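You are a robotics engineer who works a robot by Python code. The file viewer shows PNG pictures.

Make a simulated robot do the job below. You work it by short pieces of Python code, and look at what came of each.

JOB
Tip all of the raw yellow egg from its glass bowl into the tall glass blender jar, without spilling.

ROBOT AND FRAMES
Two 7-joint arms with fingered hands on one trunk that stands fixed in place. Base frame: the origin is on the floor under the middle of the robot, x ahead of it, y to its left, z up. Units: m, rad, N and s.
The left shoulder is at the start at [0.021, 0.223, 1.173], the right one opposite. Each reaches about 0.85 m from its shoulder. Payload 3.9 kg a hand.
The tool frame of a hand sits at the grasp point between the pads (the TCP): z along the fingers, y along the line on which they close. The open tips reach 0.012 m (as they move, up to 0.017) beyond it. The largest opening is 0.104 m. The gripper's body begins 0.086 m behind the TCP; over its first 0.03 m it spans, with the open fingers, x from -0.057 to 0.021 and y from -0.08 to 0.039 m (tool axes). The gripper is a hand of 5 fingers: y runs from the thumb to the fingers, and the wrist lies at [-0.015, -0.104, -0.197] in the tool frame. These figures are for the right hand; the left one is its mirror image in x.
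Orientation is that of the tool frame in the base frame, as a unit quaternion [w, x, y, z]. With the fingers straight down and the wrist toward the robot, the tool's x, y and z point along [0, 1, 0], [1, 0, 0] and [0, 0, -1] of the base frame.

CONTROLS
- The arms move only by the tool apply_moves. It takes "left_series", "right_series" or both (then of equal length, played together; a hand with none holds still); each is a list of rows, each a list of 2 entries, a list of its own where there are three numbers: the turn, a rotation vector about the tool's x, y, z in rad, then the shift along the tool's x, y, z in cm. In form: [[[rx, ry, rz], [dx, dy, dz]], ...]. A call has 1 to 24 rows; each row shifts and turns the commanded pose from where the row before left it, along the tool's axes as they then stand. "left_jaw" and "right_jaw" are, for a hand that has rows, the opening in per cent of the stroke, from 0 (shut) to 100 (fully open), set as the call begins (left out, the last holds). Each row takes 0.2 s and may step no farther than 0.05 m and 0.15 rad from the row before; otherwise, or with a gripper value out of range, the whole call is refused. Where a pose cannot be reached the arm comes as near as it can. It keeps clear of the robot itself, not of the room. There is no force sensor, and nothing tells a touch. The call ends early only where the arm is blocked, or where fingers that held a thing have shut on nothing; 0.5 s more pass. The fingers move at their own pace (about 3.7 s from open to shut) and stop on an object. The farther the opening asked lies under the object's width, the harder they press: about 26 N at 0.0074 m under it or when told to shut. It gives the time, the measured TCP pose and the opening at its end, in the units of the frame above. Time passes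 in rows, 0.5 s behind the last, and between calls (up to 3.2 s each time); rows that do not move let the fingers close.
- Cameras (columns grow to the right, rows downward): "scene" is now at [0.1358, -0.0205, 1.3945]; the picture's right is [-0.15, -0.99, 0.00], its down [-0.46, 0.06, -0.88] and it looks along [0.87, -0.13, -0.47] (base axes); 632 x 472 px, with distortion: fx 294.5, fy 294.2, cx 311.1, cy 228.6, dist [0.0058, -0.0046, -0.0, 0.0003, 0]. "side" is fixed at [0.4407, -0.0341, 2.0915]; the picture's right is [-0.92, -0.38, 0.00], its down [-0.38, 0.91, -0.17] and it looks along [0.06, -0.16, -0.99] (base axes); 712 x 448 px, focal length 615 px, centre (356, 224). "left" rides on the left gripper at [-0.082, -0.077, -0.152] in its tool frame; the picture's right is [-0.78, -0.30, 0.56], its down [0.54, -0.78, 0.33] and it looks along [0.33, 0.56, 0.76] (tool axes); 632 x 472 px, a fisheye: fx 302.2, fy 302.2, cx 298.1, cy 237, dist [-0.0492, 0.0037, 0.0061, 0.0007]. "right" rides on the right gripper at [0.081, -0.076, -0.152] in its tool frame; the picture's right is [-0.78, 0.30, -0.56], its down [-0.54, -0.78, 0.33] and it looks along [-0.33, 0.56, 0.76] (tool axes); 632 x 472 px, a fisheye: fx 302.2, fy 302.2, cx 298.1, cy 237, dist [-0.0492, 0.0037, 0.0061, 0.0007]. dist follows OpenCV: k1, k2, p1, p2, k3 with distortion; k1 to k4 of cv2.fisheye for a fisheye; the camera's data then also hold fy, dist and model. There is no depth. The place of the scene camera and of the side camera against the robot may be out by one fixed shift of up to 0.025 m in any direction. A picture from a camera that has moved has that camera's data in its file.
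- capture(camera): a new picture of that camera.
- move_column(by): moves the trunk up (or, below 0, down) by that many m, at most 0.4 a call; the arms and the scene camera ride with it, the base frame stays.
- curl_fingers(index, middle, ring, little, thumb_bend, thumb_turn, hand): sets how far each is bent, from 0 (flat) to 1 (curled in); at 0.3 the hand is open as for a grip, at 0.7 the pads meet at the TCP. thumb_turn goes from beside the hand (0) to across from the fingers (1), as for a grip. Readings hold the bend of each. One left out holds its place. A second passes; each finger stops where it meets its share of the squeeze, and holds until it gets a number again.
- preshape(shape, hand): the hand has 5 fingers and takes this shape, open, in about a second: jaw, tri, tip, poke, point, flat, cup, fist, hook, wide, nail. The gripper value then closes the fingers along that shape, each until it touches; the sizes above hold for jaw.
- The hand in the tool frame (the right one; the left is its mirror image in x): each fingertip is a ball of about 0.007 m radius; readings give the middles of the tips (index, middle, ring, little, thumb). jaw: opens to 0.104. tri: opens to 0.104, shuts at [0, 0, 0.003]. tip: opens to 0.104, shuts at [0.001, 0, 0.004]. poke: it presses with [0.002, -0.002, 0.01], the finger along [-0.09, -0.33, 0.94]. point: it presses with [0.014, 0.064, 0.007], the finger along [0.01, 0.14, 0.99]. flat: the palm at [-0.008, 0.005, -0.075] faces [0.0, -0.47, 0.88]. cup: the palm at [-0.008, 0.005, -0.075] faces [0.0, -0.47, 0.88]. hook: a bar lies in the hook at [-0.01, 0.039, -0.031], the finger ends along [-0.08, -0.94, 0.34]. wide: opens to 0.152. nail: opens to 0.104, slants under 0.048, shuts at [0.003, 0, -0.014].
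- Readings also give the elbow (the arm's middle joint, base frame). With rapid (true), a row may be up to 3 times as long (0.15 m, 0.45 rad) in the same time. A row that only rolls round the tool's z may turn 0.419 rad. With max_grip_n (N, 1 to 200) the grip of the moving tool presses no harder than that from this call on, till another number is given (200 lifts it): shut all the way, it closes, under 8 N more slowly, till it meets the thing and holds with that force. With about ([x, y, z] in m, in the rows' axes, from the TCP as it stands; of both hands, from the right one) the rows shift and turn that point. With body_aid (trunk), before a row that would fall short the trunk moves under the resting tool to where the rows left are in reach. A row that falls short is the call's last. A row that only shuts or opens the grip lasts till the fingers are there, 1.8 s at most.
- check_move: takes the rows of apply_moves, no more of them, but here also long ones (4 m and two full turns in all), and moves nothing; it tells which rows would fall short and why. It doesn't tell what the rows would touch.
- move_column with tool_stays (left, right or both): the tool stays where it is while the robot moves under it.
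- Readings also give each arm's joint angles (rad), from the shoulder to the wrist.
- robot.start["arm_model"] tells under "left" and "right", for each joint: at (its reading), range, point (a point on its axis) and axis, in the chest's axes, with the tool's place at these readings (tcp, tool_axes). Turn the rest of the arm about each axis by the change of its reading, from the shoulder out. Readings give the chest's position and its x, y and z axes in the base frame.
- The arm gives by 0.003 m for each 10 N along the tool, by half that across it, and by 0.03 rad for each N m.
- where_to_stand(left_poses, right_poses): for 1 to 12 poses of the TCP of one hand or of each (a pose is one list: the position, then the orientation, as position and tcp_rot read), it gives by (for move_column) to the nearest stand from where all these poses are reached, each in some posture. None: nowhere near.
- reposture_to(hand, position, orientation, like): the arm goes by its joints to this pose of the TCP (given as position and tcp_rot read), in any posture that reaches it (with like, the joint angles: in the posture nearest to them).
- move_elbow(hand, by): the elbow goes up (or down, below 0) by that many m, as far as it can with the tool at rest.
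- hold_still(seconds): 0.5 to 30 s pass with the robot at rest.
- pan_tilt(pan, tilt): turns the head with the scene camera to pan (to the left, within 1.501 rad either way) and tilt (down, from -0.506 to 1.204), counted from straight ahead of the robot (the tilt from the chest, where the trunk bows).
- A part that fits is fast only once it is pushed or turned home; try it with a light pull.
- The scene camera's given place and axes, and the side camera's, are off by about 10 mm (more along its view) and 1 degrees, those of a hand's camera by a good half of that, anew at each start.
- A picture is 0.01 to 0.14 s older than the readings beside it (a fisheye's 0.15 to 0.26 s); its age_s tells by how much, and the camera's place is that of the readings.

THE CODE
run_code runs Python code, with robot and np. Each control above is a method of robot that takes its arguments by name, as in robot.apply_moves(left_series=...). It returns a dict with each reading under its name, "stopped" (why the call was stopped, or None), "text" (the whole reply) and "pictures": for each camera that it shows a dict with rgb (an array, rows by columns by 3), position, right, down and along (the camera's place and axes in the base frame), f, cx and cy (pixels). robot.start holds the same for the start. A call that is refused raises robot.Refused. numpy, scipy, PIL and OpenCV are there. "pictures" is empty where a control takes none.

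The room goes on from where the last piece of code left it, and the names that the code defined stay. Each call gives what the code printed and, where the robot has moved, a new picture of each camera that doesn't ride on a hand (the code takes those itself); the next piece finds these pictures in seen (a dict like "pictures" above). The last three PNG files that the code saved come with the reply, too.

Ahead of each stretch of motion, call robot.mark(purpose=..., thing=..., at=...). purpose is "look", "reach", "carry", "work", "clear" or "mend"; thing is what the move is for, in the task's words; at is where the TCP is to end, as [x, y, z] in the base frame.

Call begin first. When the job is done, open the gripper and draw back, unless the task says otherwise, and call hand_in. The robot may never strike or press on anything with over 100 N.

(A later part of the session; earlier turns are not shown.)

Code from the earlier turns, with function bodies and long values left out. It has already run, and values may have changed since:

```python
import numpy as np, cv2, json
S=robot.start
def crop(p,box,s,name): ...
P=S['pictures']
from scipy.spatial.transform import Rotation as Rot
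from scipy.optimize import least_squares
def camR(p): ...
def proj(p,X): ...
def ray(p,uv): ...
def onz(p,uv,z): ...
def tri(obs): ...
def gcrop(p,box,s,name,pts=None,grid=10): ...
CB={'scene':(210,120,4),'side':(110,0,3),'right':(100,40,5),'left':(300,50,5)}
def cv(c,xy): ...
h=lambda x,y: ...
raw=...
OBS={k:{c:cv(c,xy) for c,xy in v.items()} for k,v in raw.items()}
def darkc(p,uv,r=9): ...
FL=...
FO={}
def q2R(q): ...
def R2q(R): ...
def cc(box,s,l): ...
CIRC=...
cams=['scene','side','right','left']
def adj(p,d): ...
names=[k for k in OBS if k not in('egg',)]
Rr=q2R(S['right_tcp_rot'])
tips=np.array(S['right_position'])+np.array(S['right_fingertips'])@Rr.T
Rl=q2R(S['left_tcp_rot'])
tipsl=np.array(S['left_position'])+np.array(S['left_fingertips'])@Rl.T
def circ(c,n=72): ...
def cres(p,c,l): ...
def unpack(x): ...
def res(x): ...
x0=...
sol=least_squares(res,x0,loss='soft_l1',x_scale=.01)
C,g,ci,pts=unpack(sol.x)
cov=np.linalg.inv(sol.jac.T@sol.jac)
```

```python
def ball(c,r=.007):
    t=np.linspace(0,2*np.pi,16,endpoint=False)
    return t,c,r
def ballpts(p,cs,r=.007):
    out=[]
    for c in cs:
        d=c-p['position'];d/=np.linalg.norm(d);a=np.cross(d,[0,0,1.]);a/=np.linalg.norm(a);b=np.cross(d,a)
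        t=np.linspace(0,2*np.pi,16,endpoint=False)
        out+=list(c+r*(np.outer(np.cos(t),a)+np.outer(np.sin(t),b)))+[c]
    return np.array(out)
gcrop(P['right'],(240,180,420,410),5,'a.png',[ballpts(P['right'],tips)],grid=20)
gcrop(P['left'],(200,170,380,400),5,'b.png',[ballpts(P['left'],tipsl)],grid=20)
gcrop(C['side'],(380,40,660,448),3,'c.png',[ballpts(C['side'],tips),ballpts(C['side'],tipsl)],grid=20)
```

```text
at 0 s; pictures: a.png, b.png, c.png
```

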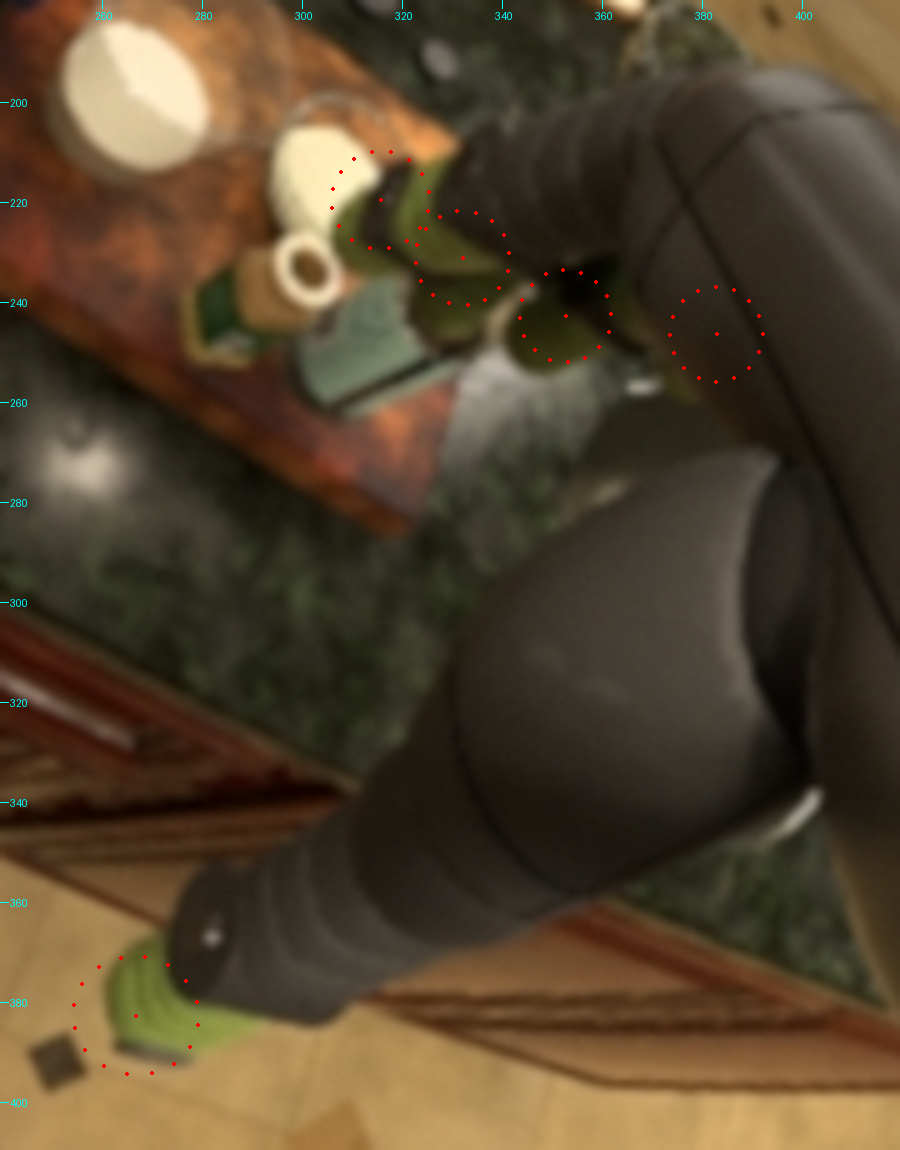

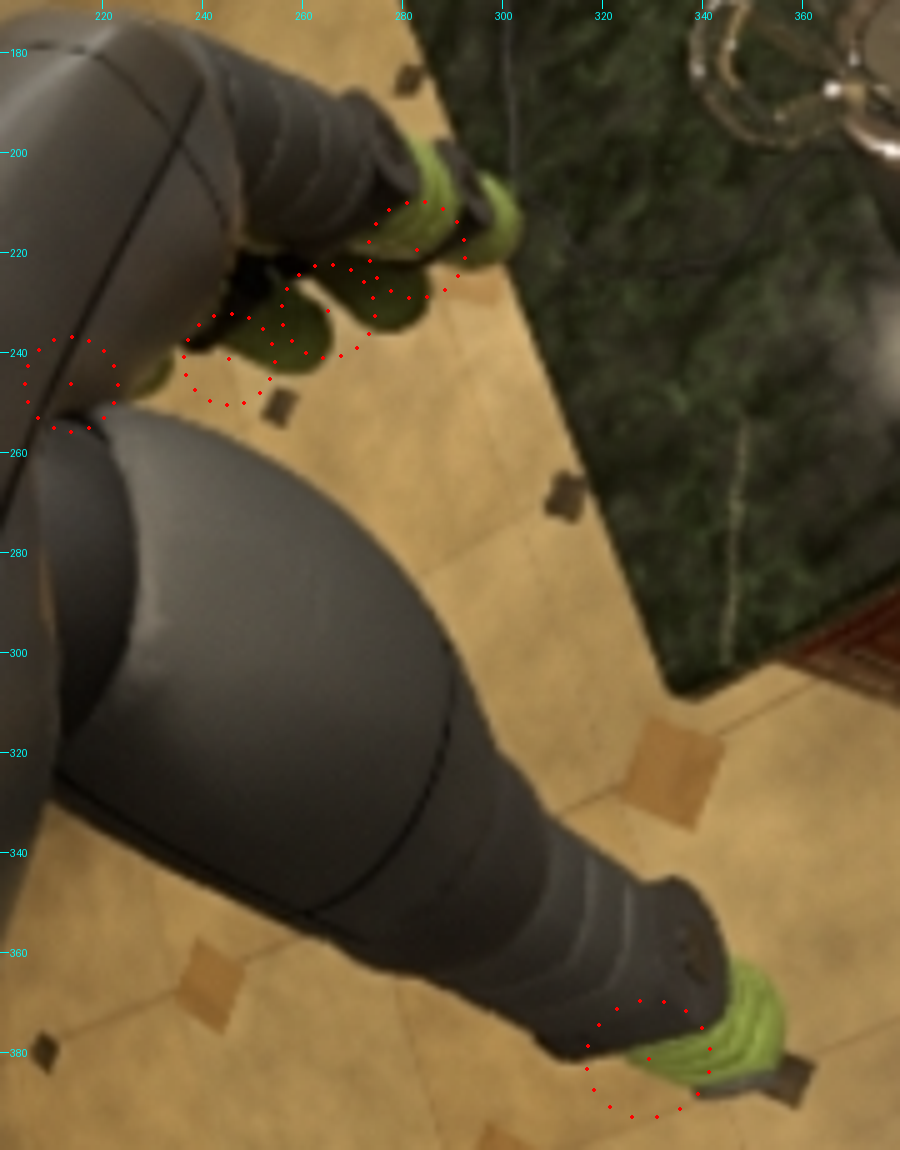

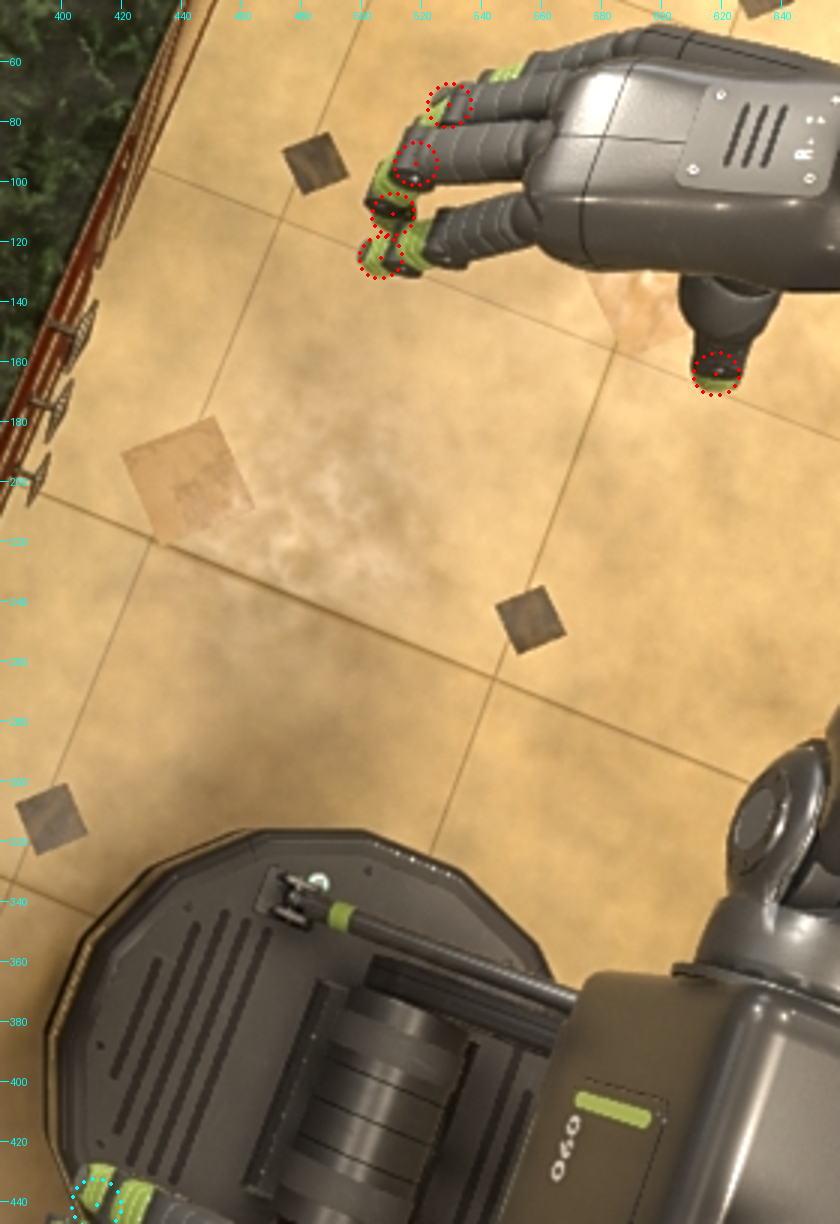

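```python
TIPO={'right':{0:(315,226),2:(349.5,245.5),4:(272.5,379)},'left':{0:(295,213.5),1:(277,227),2:(257,235.5),4:(344.5,376)}}
def res2(x):
    r=list(res(x));C=unpack(x)[0]
    for i in (2,3):
        r[6*i:6*i+3]=x[6*i:6*i+3]/np.array([.005,.005,.009])
    for i in (0,1):
        r[6*i:6*i+3]=x[6*i:6*i+3]/np.array([.015,.015,.025])
    for c,T in (('right',tips),('left',tipsl)):
        for i,uv in TIPO[c].items(): r+=list((proj(C[c],T[i])[0]-uv)/2.)
    return np.array(r)
sol=least_squares(res2,sol.x,loss='soft_l1',x_scale=.01)
C,g,ci,pts=unpack(sol.x);DX=dict(zip(cams,sol.x[:24].reshape(4,6)))
print(sol.cost,len(sol.fun),np.abs(sol.fun).max(),sol.fun[-18:]);print(sol.x[:24].reshape(4,6));print(g,ci,pts)
cov=np.linalg.inv(sol.jac.T@sol.jac);print(np.sqrt(np.diag(cov))[28:40])
rim=ci['rim']
gcrop(C['scene'],(375,275,465,350),12,'a.png',[circ(rim),circ(ci['egg']),circ([rim[0],rim[1],.92,.028]),circ([rim[0],rim[1],.93,.043]),circ([rim[0],rim[1],rim[2]-.012,.058])])
gcrop(C['scene'],(90,250,400,420),4,'b.png')
```

```text
28.185405992087304 283 2.3640866063159853 [ 1.0678  0.3943  0.2258  0.1119  0.1072 -0.0765  0.2183  0.7236  0.0583 -0.9368  0.0442  0.4803 -0.0675 -0.1255 -0.1495  0.433  -0.3837 -0.4463]
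[[-0.0084  0.0063  0.0294  0.0064  0.0044  0.0084]
 [ 0.0024 -0.0027  0.0074  0.0044  0.0047 -0.0059]
 [-0.0021 -0.0032 -0.0158  0.004   0.0061  0.0106]
 [-0.0079  0.0039 -0.0005  0.0012 -0.0036 -0.0052]]
[ 0.3291 -0.1573  0.4198  0.0011] {'rim': array([ 0.5686, -0.2928,  0.9729,  0.0587]), 'egg': array([ 0.5688, -0.293 ,  0.9414,  0.0489]), 'jar': array([ 0.6791, -0.0511,  1.2547,  0.0704])} {'spice': array([ 0.6923, -0.4792,  1.0516]), 'spout': array([ 0.7253, -0.1173,  1.2574]), 'blade': array([ 0.6795, -0.0518,  1.0681]), 'bFL': array([ 0.942 , -0.2883,  0.9473]), 'bNR': array([ 0.6533, -0.6527,  0.9481]), 'cap': array([ 1.0379, -0.5063,  0.9278]), 'cap2': array([ 1.0193, -0.5774,  0.9265]), 'disp': array([ 0.633 , -0.1525,  0.9552]), 'milk': array([ 0.781 , -0.3721,  0.9816]), 'lid': array([ 0.848 , -0.1012,  0.9303]), 'cNL': array([0.5111, 0.2722, 0.9043]), 'bread': array([ 1.2559, -0.6869,  0.9364])}
[0.0023 0.0016 0.0042 0.0004 0.0023 0.0016 0.0044 0.0005 0.0029 0.0017 0.0028 0.0006]
at 0 s; pictures: a.png, b.png
```

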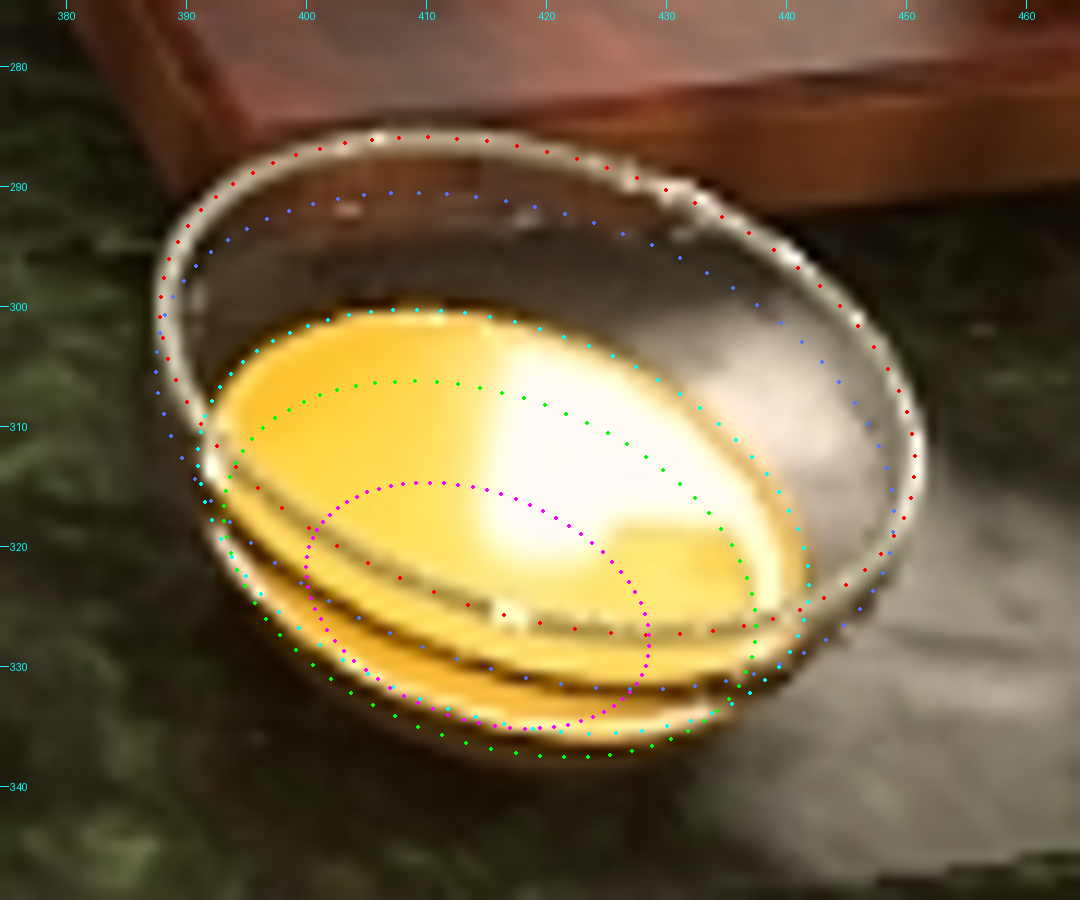

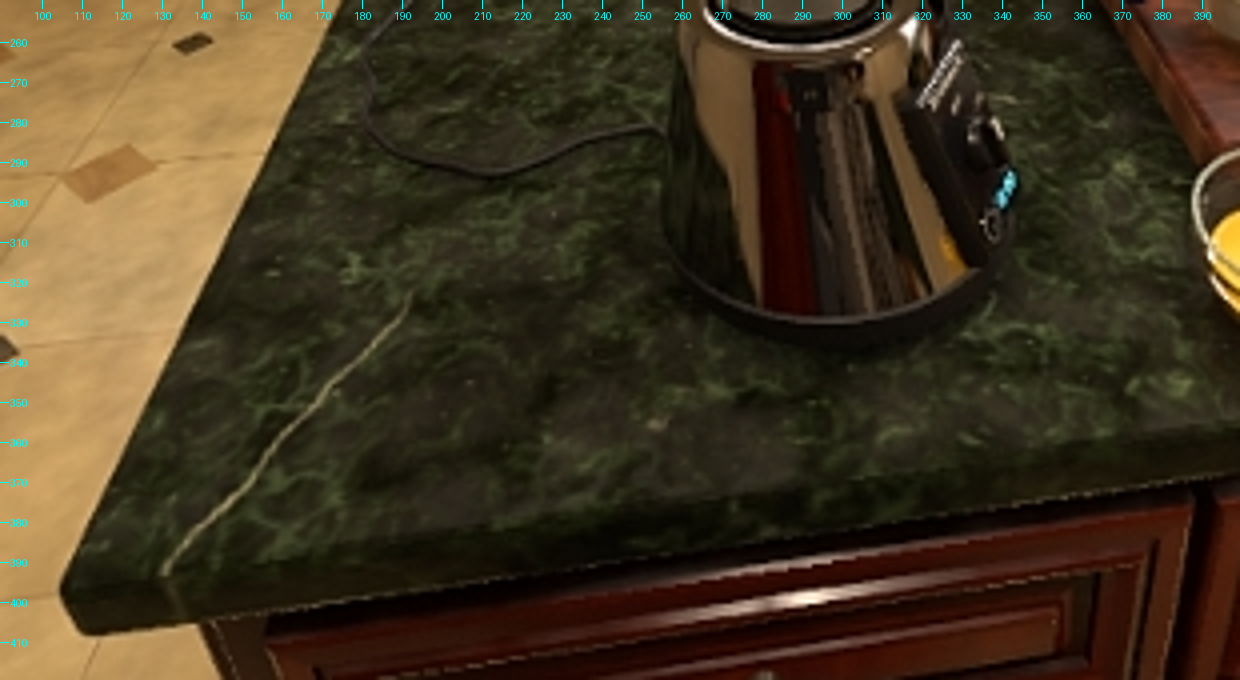

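```python
print('vein',tri([(C['scene'],np.array([191.5,325.])),(C['side'],np.array([210.5,393.])),(C['left'],np.array([348,254.]))]))
print('vein end',tri([(C['scene'],np.array([131,393.])),(C['left'],np.array([345,302.])),(C['right'],h(96,329))]))
for uv in [(277,425),(340,280),(447,0)]: print('edge',onz(C['side'],uv,.918))
for xy in [(565,497),(793,12),(163,330)]: print('board',onz(C['side'],cv('side',xy),.947))
AM=S['arm_model']['right']
at=np.array(AM['at']);rng=np.array(AM['range']);JP=np.array(AM['point']);JA=np.array(AM['axis']);JA/=np.linalg.norm(JA,axis=1)[:,None]
T0=np.array(AM['tool_axes']).T;u,_,vt=np.linalg.svd(T0);T0=u@vt
chp=np.array(S['chest position']);chR=np.array(S['chest axes']).T
def fk(q,full=False):
    R=np.eye(3);t=np.zeros(3);ps=[]
    Rs=Rot.from_rotvec(JA*(q-at)[:,None]).as_matrix()
    for i in range(7):
        ps.append(R@JP[i]+t)
        t=t+R@(JP[i]-Rs[i]@JP[i]);R=R@Rs[i]
    p=chp+chR@(R@AM['tcp']+t);Rt=chR@R@T0
    if full: return p,Rt,chp+np.array(ps)@chR.T
    return p,Rt
print(fk(at,True))
mid=rng.mean(1);half=(rng[:,1]-rng[:,0])/2
def ik(p,R,q0,w=.002,wm=0.002):
    def f(q):
        a,b=fk(q);return np.r_[a-p,.2*Rot.from_matrix(R.T@b).as_rotvec(),w*(q-q0),wm*((q-mid)/half)**3]
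    s=least_squares(f,np.clip(q0,rng[:,0]+1e-3,rng[:,1]-1e-3),bounds=(rng[:,0],rng[:,1]))
    return s.x,np.linalg.norm(s.fun[:6])
def handR(psi,al):
    psi,al=np.radians([psi,al]);f=np.array([np.cos(psi),np.sin(psi),0]);up=np.array([0,0,1.])
    z=f*np.cos(al)-up*np.sin(al);x=f*np.sin(al)+up*np.cos(al);return np.c_[x,np.cross(z,x),z]
rs=np.random.RandomState(0)
for psi in (15,30):
    sols=[]
    for k in range(12):
        q,e=ik(np.array([.569,-.293,.962]),handR(psi,40),at if k==0 else mid+half*rs.uniform(-.8,.8,7),w=.0005)
        if e<1e-3 and not any(np.abs(q-s).max()<.3 for s in sols): sols.append(q);print(psi,k,q.round(2),fk(q,True)[2][[3,5]].round(3).tolist())
```

```text
vein (array([0.636 , 0.1618, 0.9197]), [array([-1.4,  0.9]), array([0.8, 0. ]), array([ 0.1, -1.2])])
vein end (array([0.5137, 0.2357, 0.9033]), [array([-0.2, -0.2]), array([-0.5, -0.7]), array([-0.4,  1. ])])
edge [0.5023 0.1669 0.918 ]
edge [ 0.4999 -0.1201  0.918 ]
edge [ 0.5225 -0.7358  0.918 ]
board [ 0.6584 -0.2884  0.947 ]
board [ 0.6529 -0.654   0.947 ]
board [ 0.9423 -0.2894  0.947 ]
(array([ 0.318 , -0.2972,  1.4868]), array([[-0.0003,  1.    ,  0.0004],
       [ 1.    ,  0.0003, -0.0001],
       [-0.0001,  0.0004, -1.    ]]), array([[ 0.0213, -0.1536,  1.1741],
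       [ 0.0213, -0.2231,  1.1741],
       [ 0.022 , -0.2787,  1.2552],
       [ 0.0365, -0.396 ,  1.4527],
       [ 0.0895, -0.3797,  1.5345],
       [ 0.2135, -0.3123,  1.684 ],
       [ 0.2466, -0.3122,  1.6401]]))
15 1 [ 1.47  0.96 -1.72  1.99 -2.79  1.46 -0.29] [[0.223, -0.48, 1.143], [0.387, -0.234, 1.077]]
15 2 [ 0.47  0.42 -0.29  1.99 -0.2  -1.54  1.87] [[0.165, -0.352, 0.908], [0.387, -0.234, 1.077]]
15 3 [ 0.42  0.12 -0.05  1.99  2.77  1.45 -1.59] [[0.159, -0.261, 0.879], [0.387, -0.234, 1.077]]
15 5 [ 2.04  0.73 -2.48  1.99  0.53 -1.26 -3.  ] [[0.257, -0.433, 1.264], [0.387, -0.234, 1.077]]
15 7 [ 0.41  0.04  0.01  1.99 -0.41 -1.41  1.47] [[0.16, -0.236, 0.877], [0.387, -0.234, 1.077]]
30 1 [ 0.4   0.47 -0.15  2.    0.07 -1.34  1.62] [[0.143, -0.37, 0.907], [0.378, -0.283, 1.077]]
30 3 [ 0.96  1.06 -1.1   2.   -2.86  1.2  -0.74] [[0.167, -0.5, 1.076], [0.378, -0.283, 1.077]]
30 8 [ 0.39  0.14  0.1   2.   -0.05 -1.34  1.25] [[0.151, -0.27, 0.876], [0.378, -0.283, 1.077]]
at 0 s; pictures: none, as the robot has not moved
```

```python
jar=ci['jar'];rim=ci['rim']
def Rb(chi,th): return Rot.from_euler('ZY',[chi,th],degrees=True).as_matrix()
def pourpose(lip,chi,th,phi,al):
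    B=Rb(chi,th);c=lip-B@np.array([.06,0,0]);return c+B@np.array([0,0,-.011]),B@handR(-phi,al)
q_g=np.array([.5,.6,-.35,2.0,.1,-1.34,1.8])
for phi,al,c0,c1 in [(40,40,70,110),(40,40,90,125),(45,40,100,100),(45,35,110,110),(40,40,100,140)]:
    q=q_g.copy();print(phi,al,c0,c1)
    for th in range(0,131,10):
        chi=c0+(c1-c0)*th/130
        d=np.array([np.cos(np.radians(chi)),np.sin(np.radians(chi)),0])
        lip=jar[:3]-.015*d+[0,0,np.interp(th,[0,35,70],[.08,.045,.025])]
        p,R=pourpose(lip,chi,th,phi,al);q,e=ik(p,R,q,wm=.004)
        if th in(0,40,70,100,130): print('  ',th,q.round(2),round(e,4),fk(q,True)[2][[3,5]].round(2).tolist(),'cam',(p+R@[.081,-.076,-.152]).round(2))
```

```text
40 40 70 110
   0 [ 1.69  0.21 -0.74  1.3   0.37 -1.8   1.82] 0.0001 [[0.34, -0.28, 1.22], [0.46, -0.11, 1.44]] cam [ 0.56 -0.09  1.48]
   40 [ 2.12  0.2  -1.53  1.02  0.89 -1.54  1.44] 0.0 [[0.3, -0.27, 1.33], [0.49, -0.06, 1.45]] cam [ 0.59 -0.    1.45]
   70 [ 2.09  0.09 -1.57  0.98  0.68 -1.49  1.03] 0.0 [[0.31, -0.23, 1.33], [0.49, -0.01, 1.42]] cam [0.58 0.05 1.39]
   100 [ 2.    0.08 -1.52  1.11  0.34 -1.44  0.67] 0.0 [[0.32, -0.23, 1.3], [0.48, 0.02, 1.38]] cam [0.55 0.07 1.31]
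   130 [ 1.8   0.16 -1.43  1.36 -0.08 -1.32  0.3 ] 0.0 [[0.34, -0.25, 1.24], [0.46, 0.02, 1.3]] cam [0.54 0.04 1.23]
40 40 90 125
   0 [ 1.66  0.26 -0.61  1.19  0.59 -1.55  1.48] 0.0001 [[0.34, -0.3, 1.21], [0.5, -0.18, 1.44]] cam [ 0.58 -0.13  1.48]
   40 [ 1.99  0.3  -1.28  1.03  0.87 -1.33  1.11] 0.0 [[0.31, -0.3, 1.3], [0.51, -0.12, 1.45]] cam [ 0.57 -0.04  1.45]
   70 [ 2.    0.25 -1.39  1.12  0.67 -1.28  0.83] 0.0 [[0.32, -0.28, 1.3], [0.49, -0.07, 1.42]] cam [0.55 0.02 1.39]
   100 [ 1.92  0.26 -1.38  1.32  0.35 -1.22  0.56] 0.0 [[0.33, -0.29, 1.27], [0.47, -0.04, 1.38]] cam [0.53 0.03 1.31]
   130 [ 1.73  0.33 -1.34  1.53 -0.05 -1.06  0.28] 0.0 [[0.33, -0.31, 1.22], [0.45, -0.04, 1.3]] cam [0.52 0.   1.23]
45 40 100 100
   0 [ 1.67  0.24 -0.56  1.09  0.64 -1.48  1.35] 0.0001 [[0.34, -0.29, 1.21], [0.51, -0.2, 1.44]] cam [ 0.59 -0.13  1.48]
   40 [ 1.98  0.3  -1.3   1.09  0.77 -1.37  1.24] 0.0 [[0.32, -0.3, 1.29], [0.5, -0.11, 1.44]] cam [ 0.57 -0.03  1.44]
   70 [ 2.02  0.19 -1.46  1.13  0.55 -1.42  1.03] 0.0 [[0.32, -0.27, 1.31], [0.49, -0.04, 1.41]] cam [0.56 0.04 1.38]
   100 [ 1.95  0.1  -1.49  1.17  0.21 -1.46  0.72] 0.0 [[0.33, -0.23, 1.28], [0.48, 0.02, 1.36]] cam [0.56 0.07 1.3 ]
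   130 [ 1.76  0.06 -1.41  1.24 -0.22 -1.4   0.32] 0.0 [[0.35, -0.22, 1.23], [0.47, 0.04, 1.29]] cam [0.56 0.06 1.22]
45 35 110 110
   0 [ 1.64  0.23 -0.45  0.98  0.76 -1.35  1.15] 0.0001 [[0.34, -0.29, 1.2], [0.54, -0.23, 1.42]] cam [ 0.6  -0.16  1.48]
   40 [ 1.87  0.35 -1.1   1.1   0.81 -1.21  1.04] 0.0 [[0.32, -0.32, 1.26], [0.51, -0.15, 1.43]] cam [ 0.57 -0.06  1.45]
   70 [ 1.93  0.31 -1.3   1.23  0.58 -1.24  0.91] 0.0 [[0.32, -0.3, 1.28], [0.49, -0.09, 1.41]] cam [0.54 0.   1.39]
   100 [ 1.9   0.24 -1.37  1.33  0.27 -1.27  0.67] 0.0 [[0.33, -0.28, 1.27], [0.47, -0.03, 1.37]] cam [0.53 0.04 1.32]
   130 [ 1.76  0.21 -1.37  1.42 -0.09 -1.24  0.34] 0.0 [[0.34, -0.27, 1.23], [0.45, -0.0, 1.3]] cam [0.53 0.04 1.24]
40 40 100 140
   0 [ 1.67  0.25 -0.53  1.05  0.71 -1.45  1.25] 0.0001 [[0.34, -0.29, 1.21], [0.52, -0.21, 1.44]] cam [ 0.59 -0.14  1.48]
   40 [ 1.93  0.3  -1.14  0.96  0.94 -1.22  0.85] 0.0 [[0.32, -0.3, 1.28], [0.52, -0.15, 1.45]] cam [ 0.57 -0.06  1.45]
   70 [ 1.92  0.31 -1.25  1.14  0.75 -1.11  0.62] 0.0 [[0.32, -0.31, 1.28], [0.5, -0.11, 1.42]] cam [ 0.54 -0.01  1.39]
   100 [ 1.83  0.37 -1.25  1.39  0.44 -0.98  0.39] 0.0 [[0.32, -0.32, 1.25], [0.47, -0.09, 1.38]] cam [ 0.51 -0.01  1.31]
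   130 [ 1.64  0.46 -1.21  1.6   0.05 -0.73  0.18] 0.0 [[0.32, -0.35, 1.19], [0.45, -0.1, 1.3]] cam [ 0.51 -0.04  1.23]
at 0 s; pictures: none, as the robot has not moved
```

```python
from scipy.spatial.transform import Slerp
def rows_from(p,R,poses):
    rows=[]
    for p2,R2 in poses:
        rows.append([Rot.from_matrix(R.T@R2).as_rotvec().tolist(),(100*R.T@(p2-p)).tolist()]);p,R=p2,R2
    return rows
def ease(n):
    t=np.arange(1,n+1)/n;return t*t*(3-2*t)
def line(p,R,p2,R2,n):
    rv=Rot.from_matrix(R.T@R2).as_rotvec()
    return [(p+(p2-p)*s,R@Rot.from_rotvec(rv*s).as_matrix()) for s in ease(n)]
Rg=handR(40,40);pg=np.array([rim[0],rim[1],rim[2]-.011])
fw=np.array([np.cos(np.radians(40)),np.sin(np.radians(40)),0])
ppre=pg-.055*fw+[0,0,.065]
p0=np.array(S['right_position']);R0=q2R(S['right_tcp_rot'])
rows=rows_from(p0,R0,line(p0,R0,ppre,Rg,18))
print(np.max([np.linalg.norm(r[0]) for r in rows]),np.max([np.linalg.norm(r[1]) for r in rows]))
r=robot.check_move(right_series=rows);print({k:v for k,v in r.items() if k!='pictures'})
qpre,e=ik(ppre,Rg,np.array([.6,.75,-.5,2.0,.4,-1.3,1.8]));print(qpre,e,fk(qpre,True)[2][[3,5]])
for s in np.linspace(0,1,9):
    p,R,ps=fk(at+(qpre-at)*s,True);print(round(s,2),p.round(3),R[:,2].round(2),ps[3].round(2),ps[5].round(2))
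q=at.copy()
for p,R in line(p0,R0,ppre,Rg,18):
    q,e=ik(p,R,q,wm=.001);print(q.round(2),round(e,4),fk(q,True)[2][3].round(2))
```

```text
0.10054709617270072 4.196645213907537
{'stopped': None, 'text': 'every row is in reach\nright fingertips at the last pose, as now bent (base frame): [[0.57, -0.368, 1.029], [0.563, -0.375, 1.016], [0.552, -0.384, 1.005], [0.532, -0.398, 1.006], [0.491, -0.281, 1.025]]', 'every row is in reach': '', 'right fingertips at the last pose, as now bent (base frame)': [[0.57, -0.368, 1.029], [0.563, -0.375, 1.016], [0.552, -0.384, 1.005], [0.532, -0.398, 1.006], [0.491, -0.281, 1.025]]}
[ 0.4123  1.0243 -0.199   2.1273  0.5757 -1.1946  1.7965] 2.0736810558751652e-05 [[ 0.1028 -0.501   1.0197]
 [ 0.3363 -0.3515  1.1422]]
0.0 [ 0.318 -0.297  1.487] [ 0. -0. -1.] [ 0.04 -0.4   1.45] [ 0.21 -0.31  1.68]
0.12 [ 0.344 -0.397  1.44 ] [ 0.05  0.08 -1.  ] [ 0.03 -0.45  1.41] [ 0.23 -0.39  1.63]
0.25 [ 0.365 -0.479  1.375] [ 0.11  0.13 -0.98] [ 0.02 -0.49  1.37] [ 0.25 -0.46  1.56]
0.38 [ 0.386 -0.536  1.296] [ 0.17  0.16 -0.97] [ 0.02 -0.52  1.31] [ 0.27 -0.5   1.48]
0.5 [ 0.411 -0.561  1.212] [ 0.23  0.18 -0.96] [ 0.03 -0.54  1.25] [ 0.29 -0.52  1.4 ]
0.62 [ 0.441 -0.551  1.134] [ 0.3   0.21 -0.93] [ 0.04 -0.55  1.19] [ 0.31 -0.51  1.31]
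0.75 [ 0.475 -0.506  1.072] [ 0.39  0.26 -0.88] [ 0.06 -0.55  1.13] [ 0.33 -0.48  1.24]
0.88 [ 0.507 -0.429  1.033] [ 0.5   0.35 -0.79] [ 0.08 -0.53  1.07] [ 0.34 -0.42  1.18]
1.0 [ 0.527 -0.328  1.027] [ 0.59  0.49 -0.64] [ 0.1  -0.5   1.02] [ 0.34 -0.35  1.14]
[ 0.02  2.51  0.89  1.17  2.23 -1.79  0.38] 0.0 [ 0.04 -0.4   1.45]
[ 0.02  2.47  0.91  1.24  2.2  -1.76  0.44] 0.0 [ 0.04 -0.42  1.44]
[ 0.02  2.41  0.92  1.33  2.17 -1.72  0.52] 0.0 [ 0.04 -0.43  1.43]
[ 0.02  2.34  0.91  1.44  2.13 -1.65  0.62] 0.0 [ 0.04 -0.45  1.41]
[ 0.02  2.27  0.89  1.56  2.08 -1.57  0.73] 0.0 [ 0.04 -0.46  1.4 ]
[ 0.01  2.19  0.86  1.69  2.01 -1.49  0.86] 0.0 [ 0.04 -0.48  1.38]
[ 0.01  2.11  0.81  1.81  1.93 -1.4   0.99] 0.0 [ 0.04 -0.5   1.35]
[-0.01  2.03  0.76  1.92  1.82 -1.31  1.13] 0.0 [ 0.04 -0.51  1.33]
[-0.04  1.95  0.71  2.01  1.69 -1.23  1.28] 0.0 [ 0.05 -0.52  1.31]
[-0.08  1.89  0.65  2.09  1.54 -1.15  1.43] 0.0 [ 0.05 -0.53  1.28]
[-0.15  1.84  0.6   2.15  1.38 -1.07  1.59] 0.0 [ 0.06 -0.54  1.27]
[-0.24  1.81  0.55  2.18  1.21 -0.98  1.77] 0.0 [ 0.06 -0.54  1.25]
[-0.34  1.8   0.52  2.19  1.04 -0.91  1.95] 0.0 [ 0.07 -0.54  1.25]
[-0.46  1.82  0.52  2.18  0.86 -0.84  2.15] 0.0 [ 0.08 -0.54  1.24]
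[-0.58  1.84  0.53  2.17  0.71 -0.8   2.33] 0.0 [ 0.09 -0.54  1.24]
[-0.67  1.86  0.55  2.15  0.59 -0.78  2.47] 0.0 [ 0.1  -0.53  1.24]
[-0.74  1.88  0.56  2.13  0.52 -0.77  2.57] 0.0 [ 0.11 -0.53  1.24]
[-0.76  1.88  0.56  2.13  0.49 -0.77  2.6 ] 0.0 [ 0.11 -0.53  1.24]
at 0 s; pictures: scene, side
```

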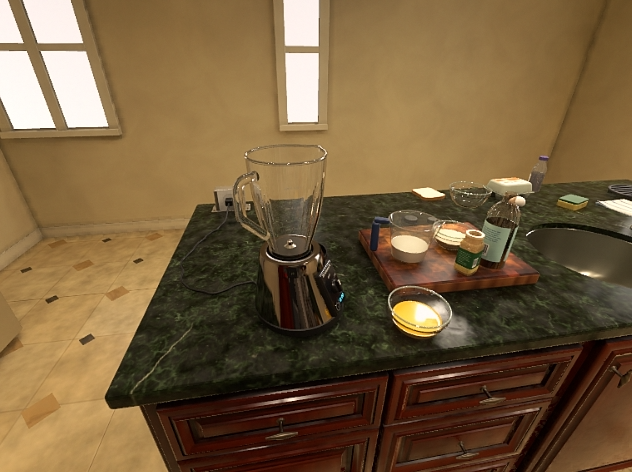

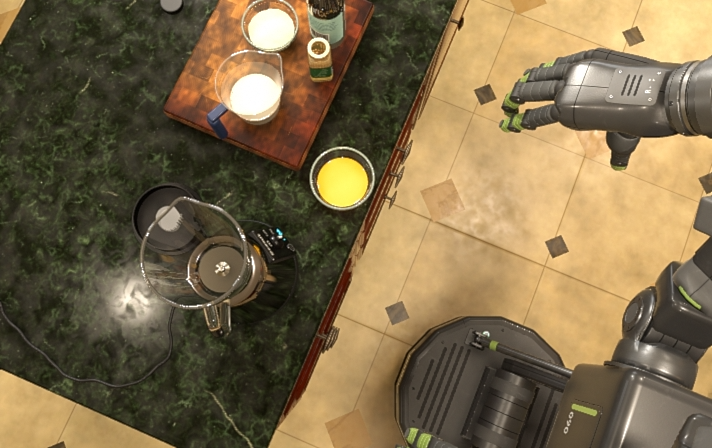

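```python
CHI=112;PHI=40;AL=40
dl=np.array([np.cos(np.radians(CHI)),np.sin(np.radians(CHI)),0])
seq=[(ppre,Rg),(pg,Rg),(pg+[0,0,.05],Rg),(pg+[.02,0,.25],handR(50,40))]
for th in (0,30,60,90,110,130):
    lip=jar[:3]-.015*dl+[0,0,np.interp(th,[0,35,70],[.08,.045,.025])]
    seq.append(pourpose(lip,CHI,th,PHI,AL))
seq+= [seq[6],seq[4],seq[3],seq[2],seq[1],seq[0]]
r=robot.check_move(right_series=rows_from(p0,R0,seq));print(r['text'])
```

```text
right hand would fall short: row 5, 6, 7, 8, 9, 10, 11, 12 (row 5: joint 2 at its end (1 is at the shoulder); short by 0.046 m and 0.07 rad; another posture of the arm reaches the last pose; with body_aid the robot looks for a place from which the rows are in reach)
right fingertips at the last pose, as now bent (base frame): [[0.57, -0.368, 1.029], [0.563, -0.375, 1.016], [0.552, -0.384, 1.005], [0.532, -0.398, 1.006], [0.491, -0.281, 1.025]]
at 0 s; pictures: scene, side
```

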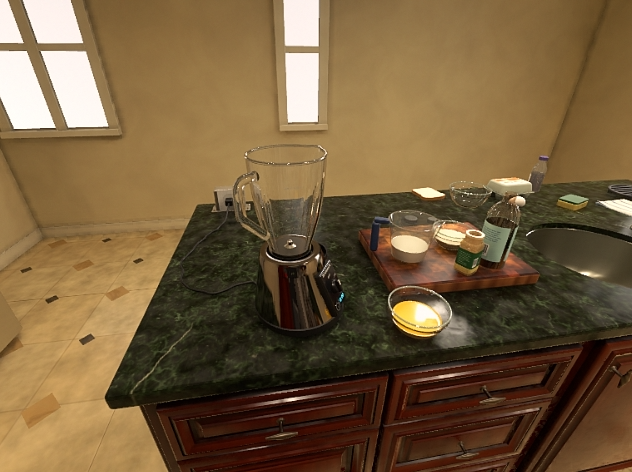

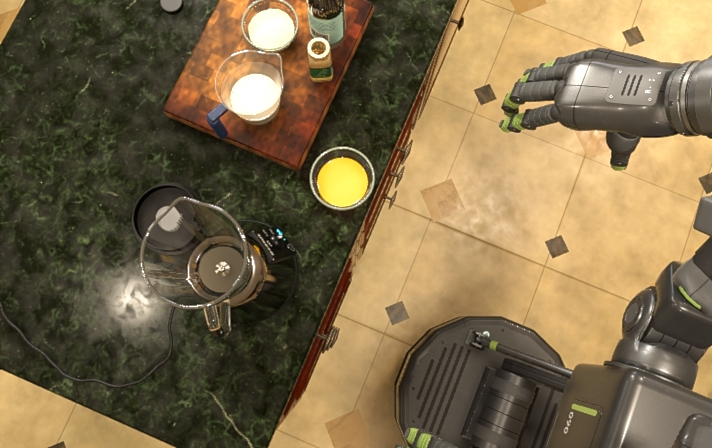

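```python
ppre=pg-.095*fw+[0,0,.10]
def ikj(p,R,q0,j,val):
    def f(q):
        a,b=fk(q);return np.r_[a-p,.2*Rot.from_matrix(R.T@b).as_rotvec(),.1*(q[j]-val)]
    s=least_squares(f,q0,bounds=(rng[:,0],rng[:,1]));return s.x,np.linalg.norm(s.fun)
q=qpre.copy();cand={}
for j3 in (.4,.2,0,-.3,-.6,-.9,-1.2,-1.5):
    q,e=ikj(ppre,Rg,q,2,j3);cand[j3]=q.copy()
    path=np.array([fk(at+(q-at)*s)[0] for s in np.linspace(0,1,21)])
    d=(ppre-p0)/np.linalg.norm(ppre-p0);dev=np.linalg.norm(np.cross(path-p0,d),axis=1)
    print(j3,q.round(2),round(e,4),'elbow',fk(q,True)[2][3].round(2),'dev',dev.max().round(3),path[dev.argmax()].round(2),'len',np.linalg.norm(np.diff(path,axis=0),axis=1).sum().round(2),path[:,0].max().round(2),path[:,2].min().round(3))
```

```text
0.4 [ 0.51  0.31  0.4   2.2   0.4  -1.72  1.01] 0.0 elbow [ 0.18 -0.33  0.91] dev 0.235 [ 0.36 -0.56  1.22] len 0.74 0.5 1.05
0.2 [ 0.35  0.75  0.2   2.2   0.63 -1.47  1.44] 0.0 elbow [ 0.11 -0.45  0.95] dev 0.207 [ 0.39 -0.54  1.21] len 0.69 0.5 1.057
0 [ 0.28  1.18  0.    2.2   0.74 -1.18  1.8 ] 0.0 elbow [ 0.07 -0.53  1.06] dev 0.192 [ 0.41 -0.52  1.24] len 0.66 0.5 1.062
-0.3 [ 0.42  1.43 -0.3   2.2   0.75 -0.99  2.04] 0.0 elbow [ 0.06 -0.55  1.13] dev 0.206 [ 0.43 -0.54  1.24] len 0.67 0.5 1.062
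-0.6 [ 0.69  1.49 -0.6   2.2   0.74 -0.94  2.1 ] 0.0 elbow [ 0.06 -0.55  1.15] dev 0.231 [ 0.41 -0.56  1.24] len 0.71 0.5 1.062
-0.9 [ 0.97  1.51 -0.9   2.2   0.74 -0.92  2.13] 0.0 elbow [ 0.06 -0.55  1.16] dev 0.258 [ 0.39 -0.59  1.24] len 0.76 0.5 1.062
-1.2 [ 1.26  1.52 -1.2   2.2   0.73 -0.91  2.14] 0.0 elbow [ 0.06 -0.55  1.17] dev 0.284 [ 0.36 -0.61  1.26] len 0.8 0.5 1.062
-1.5 [ 1.55  1.52 -1.5   2.2   0.73 -0.9   2.16] 0.0 elbow [ 0.06 -0.55  1.17] dev 0.308 [ 0.34 -0.63  1.25] len 0.85 0.5 1.062
at 0 s; pictures: none, as the robot has not moved
```

```python
qlike,e=ikj(ppre,Rg,cand[0],2,.1);print(qlike)
def show(r):
    for k in ('stopped','time_s','right_position','right_tcp_rot','right_gripper_width','right_shape','right_bend','right_fingertips','right_joint angles','right_elbow','chest position'):
        print(k,r.get(k))
robot.mark(purpose='reach',thing='glass bowl of raw egg',at=pg.round(3).tolist())
r=robot.preshape(shape='wide',hand='right');show(r)
r=robot.reposture_to(hand='right',position=ppre.tolist(),orientation=R2q(Rg),like=qlike.tolist());show(r);last=r
c1=robot.capture(camera='right');W1=adj(c1['pictures']['right'],DX['right'])
gcrop(W1,(0,0,632,472),2,'a.png',[circ(rim),circ(ci['egg']),circ(jar)],grid=50)
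```

```text
[ 0.2983  0.9808  0.1     2.1955  0.6995 -1.3175  1.6379]
stopped None
time_s 0.9
right_position [0.3168, -0.2986, 1.4862]
right_tcp_rot [0.0, 0.708, 0.707, 0.001]
right_gripper_width 0.1493
right_shape wide
right_bend [0.14, 0.17, 0.16, 0.04, 0.0, 1.0]
right_fingertips [[0.0061, 0.0822, -0.0125], [-0.0113, 0.0805, -0.0112], [-0.028, 0.079, -0.0141], [-0.0453, 0.0753, -0.0335], [-0.0007, -0.0828, -0.0134]]
right_joint angles [0.031, 2.541, 0.853, 1.138, 2.26, -1.789, 0.342]
right_elbow [0.04, -0.3966, 1.4525]
chest position [-0.0194, -0.0017, 1.1751]
stopped None
time_s 4.6
right_position [0.4958, -0.3549, 1.0618]
right_tcp_rot [-0.144, 0.852, 0.311, 0.397]
right_gripper_width 0.1512
right_shape wide
right_bend [0.14, 0.16, 0.13, 0.0, 0.0, 1.0]
right_fingertips [[0.0063, 0.0834, -0.014], [-0.0108, 0.0828, -0.0126], [-0.0283, 0.0843, -0.0174], [-0.0457, 0.0768, -0.0372], [0.0002, -0.0832, -0.0159]]
right_joint angles [0.307, 1.264, -0.073, 2.197, 0.749, -1.127, 1.878]
right_elbow [0.0655, -0.5359, 1.0819]
chest position [-0.0187, -0.0018, 1.1733]
at 5 s; pictures: scene, side, a.png
```

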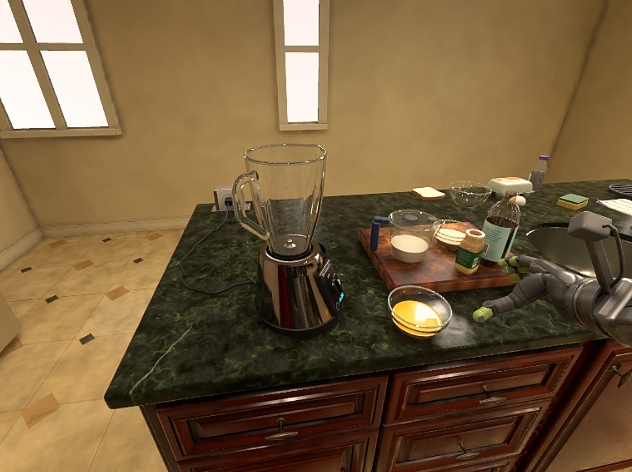

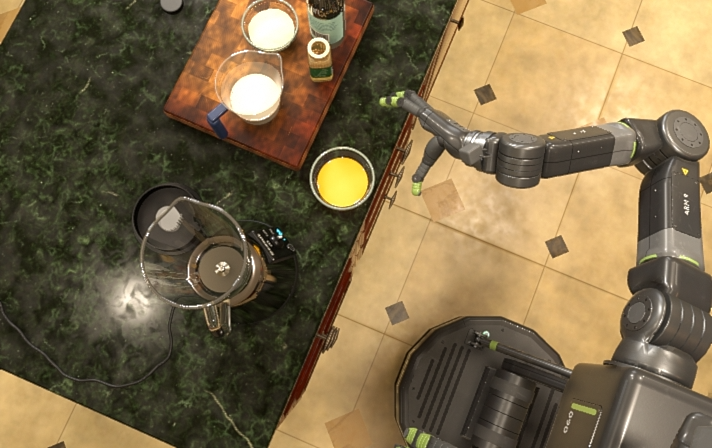

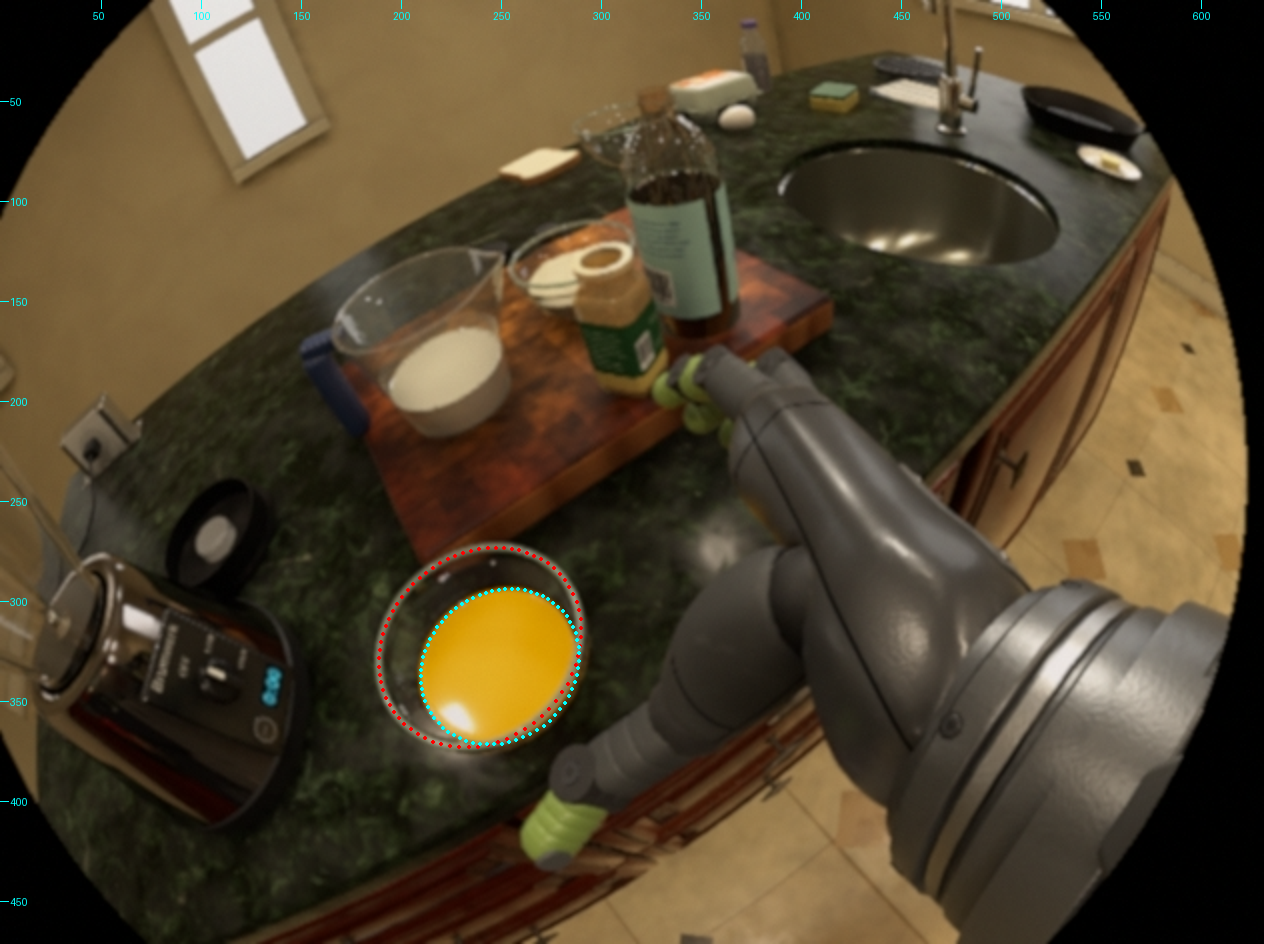

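```python
def pose(r): return np.array(r['right_position']),q2R(r['right_tcp_rot'])
def tipsof(r):
    p,R=pose(r);return p+np.array(r['right_fingertips'])@R.T
p1,R1=pose(c1);t1=tipsof(c1)
S1=adj(seen['scene'],DX['scene']);D1=adj(seen['side'],DX['side']);RAW1=dict(scene=seen['scene'],side=seen['side'],right=c1['pictures']['right'])
gcrop(W1,(160,160,400,450),4,'a.png',[circ(rim),circ(ci['egg']),ballpts(W1,t1)],grid=20)
gcrop(S1,(380,200,632,360),5,'b.png',[circ(rim),ballpts(S1,t1)],grid=20)
gcrop(D1,(300,70,520,220),6,'c.png',[circ(rim),ballpts(D1,t1)],grid=20)
seq[0]=(ppre,Rg);seq[-1]=seq[0]
r=robot.check_move(right_series=rows_from(p1,R1,seq[1:]));print(r['text'])
```

```text
Traceback (most recent call last):
  File "code15", line 5, in <module>
    p1,R1=pose(c1);t1=tipsof(c1)
          ~~~~^^^^
  File "code15", line 2, in pose
    def pose(r): return np.array(r['right_position']),q2R(r['right_tcp_rot'])
                                 ~^^^^^^^^^^^^^^^^^^
KeyError: 'right_position'
at 5 s; pictures: none, as the robot has not moved
```

```python
p1,R1=pose(last);t1=tipsof(last)
S1=adj(seen['scene'],DX['scene']);D1=adj(seen['side'],DX['side']);RAW1=dict(scene=seen['scene'],side=seen['side'],right=c1['pictures']['right'])
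gcrop(W1,(160,160,400,450),4,'a.png',[circ(rim),circ(ci['egg']),ballpts(W1,t1)],grid=20)
gcrop(S1,(380,200,632,360),5,'b.png',[circ(rim),ballpts(S1,t1)],grid=20)
gcrop(D1,(300,70,520,220),6,'c.png',[circ(rim),ballpts(D1,t1)],grid=20)
seq[0]=(ppre,Rg);seq[-1]=seq[0]
r=robot.check_move(right_series=rows_from(p1,R1,seq[1:]));print(r['text'])
```

```text
every row is in reach
right fingertips at the last pose, as now bent (base frame): [[0.544, -0.421, 1.075], [0.536, -0.427, 1.062], [0.526, -0.437, 1.051], [0.501, -0.449, 1.05], [0.433, -0.297, 1.072]]
at 5 s; pictures: scene, side, a.png, b.png, c.png
```

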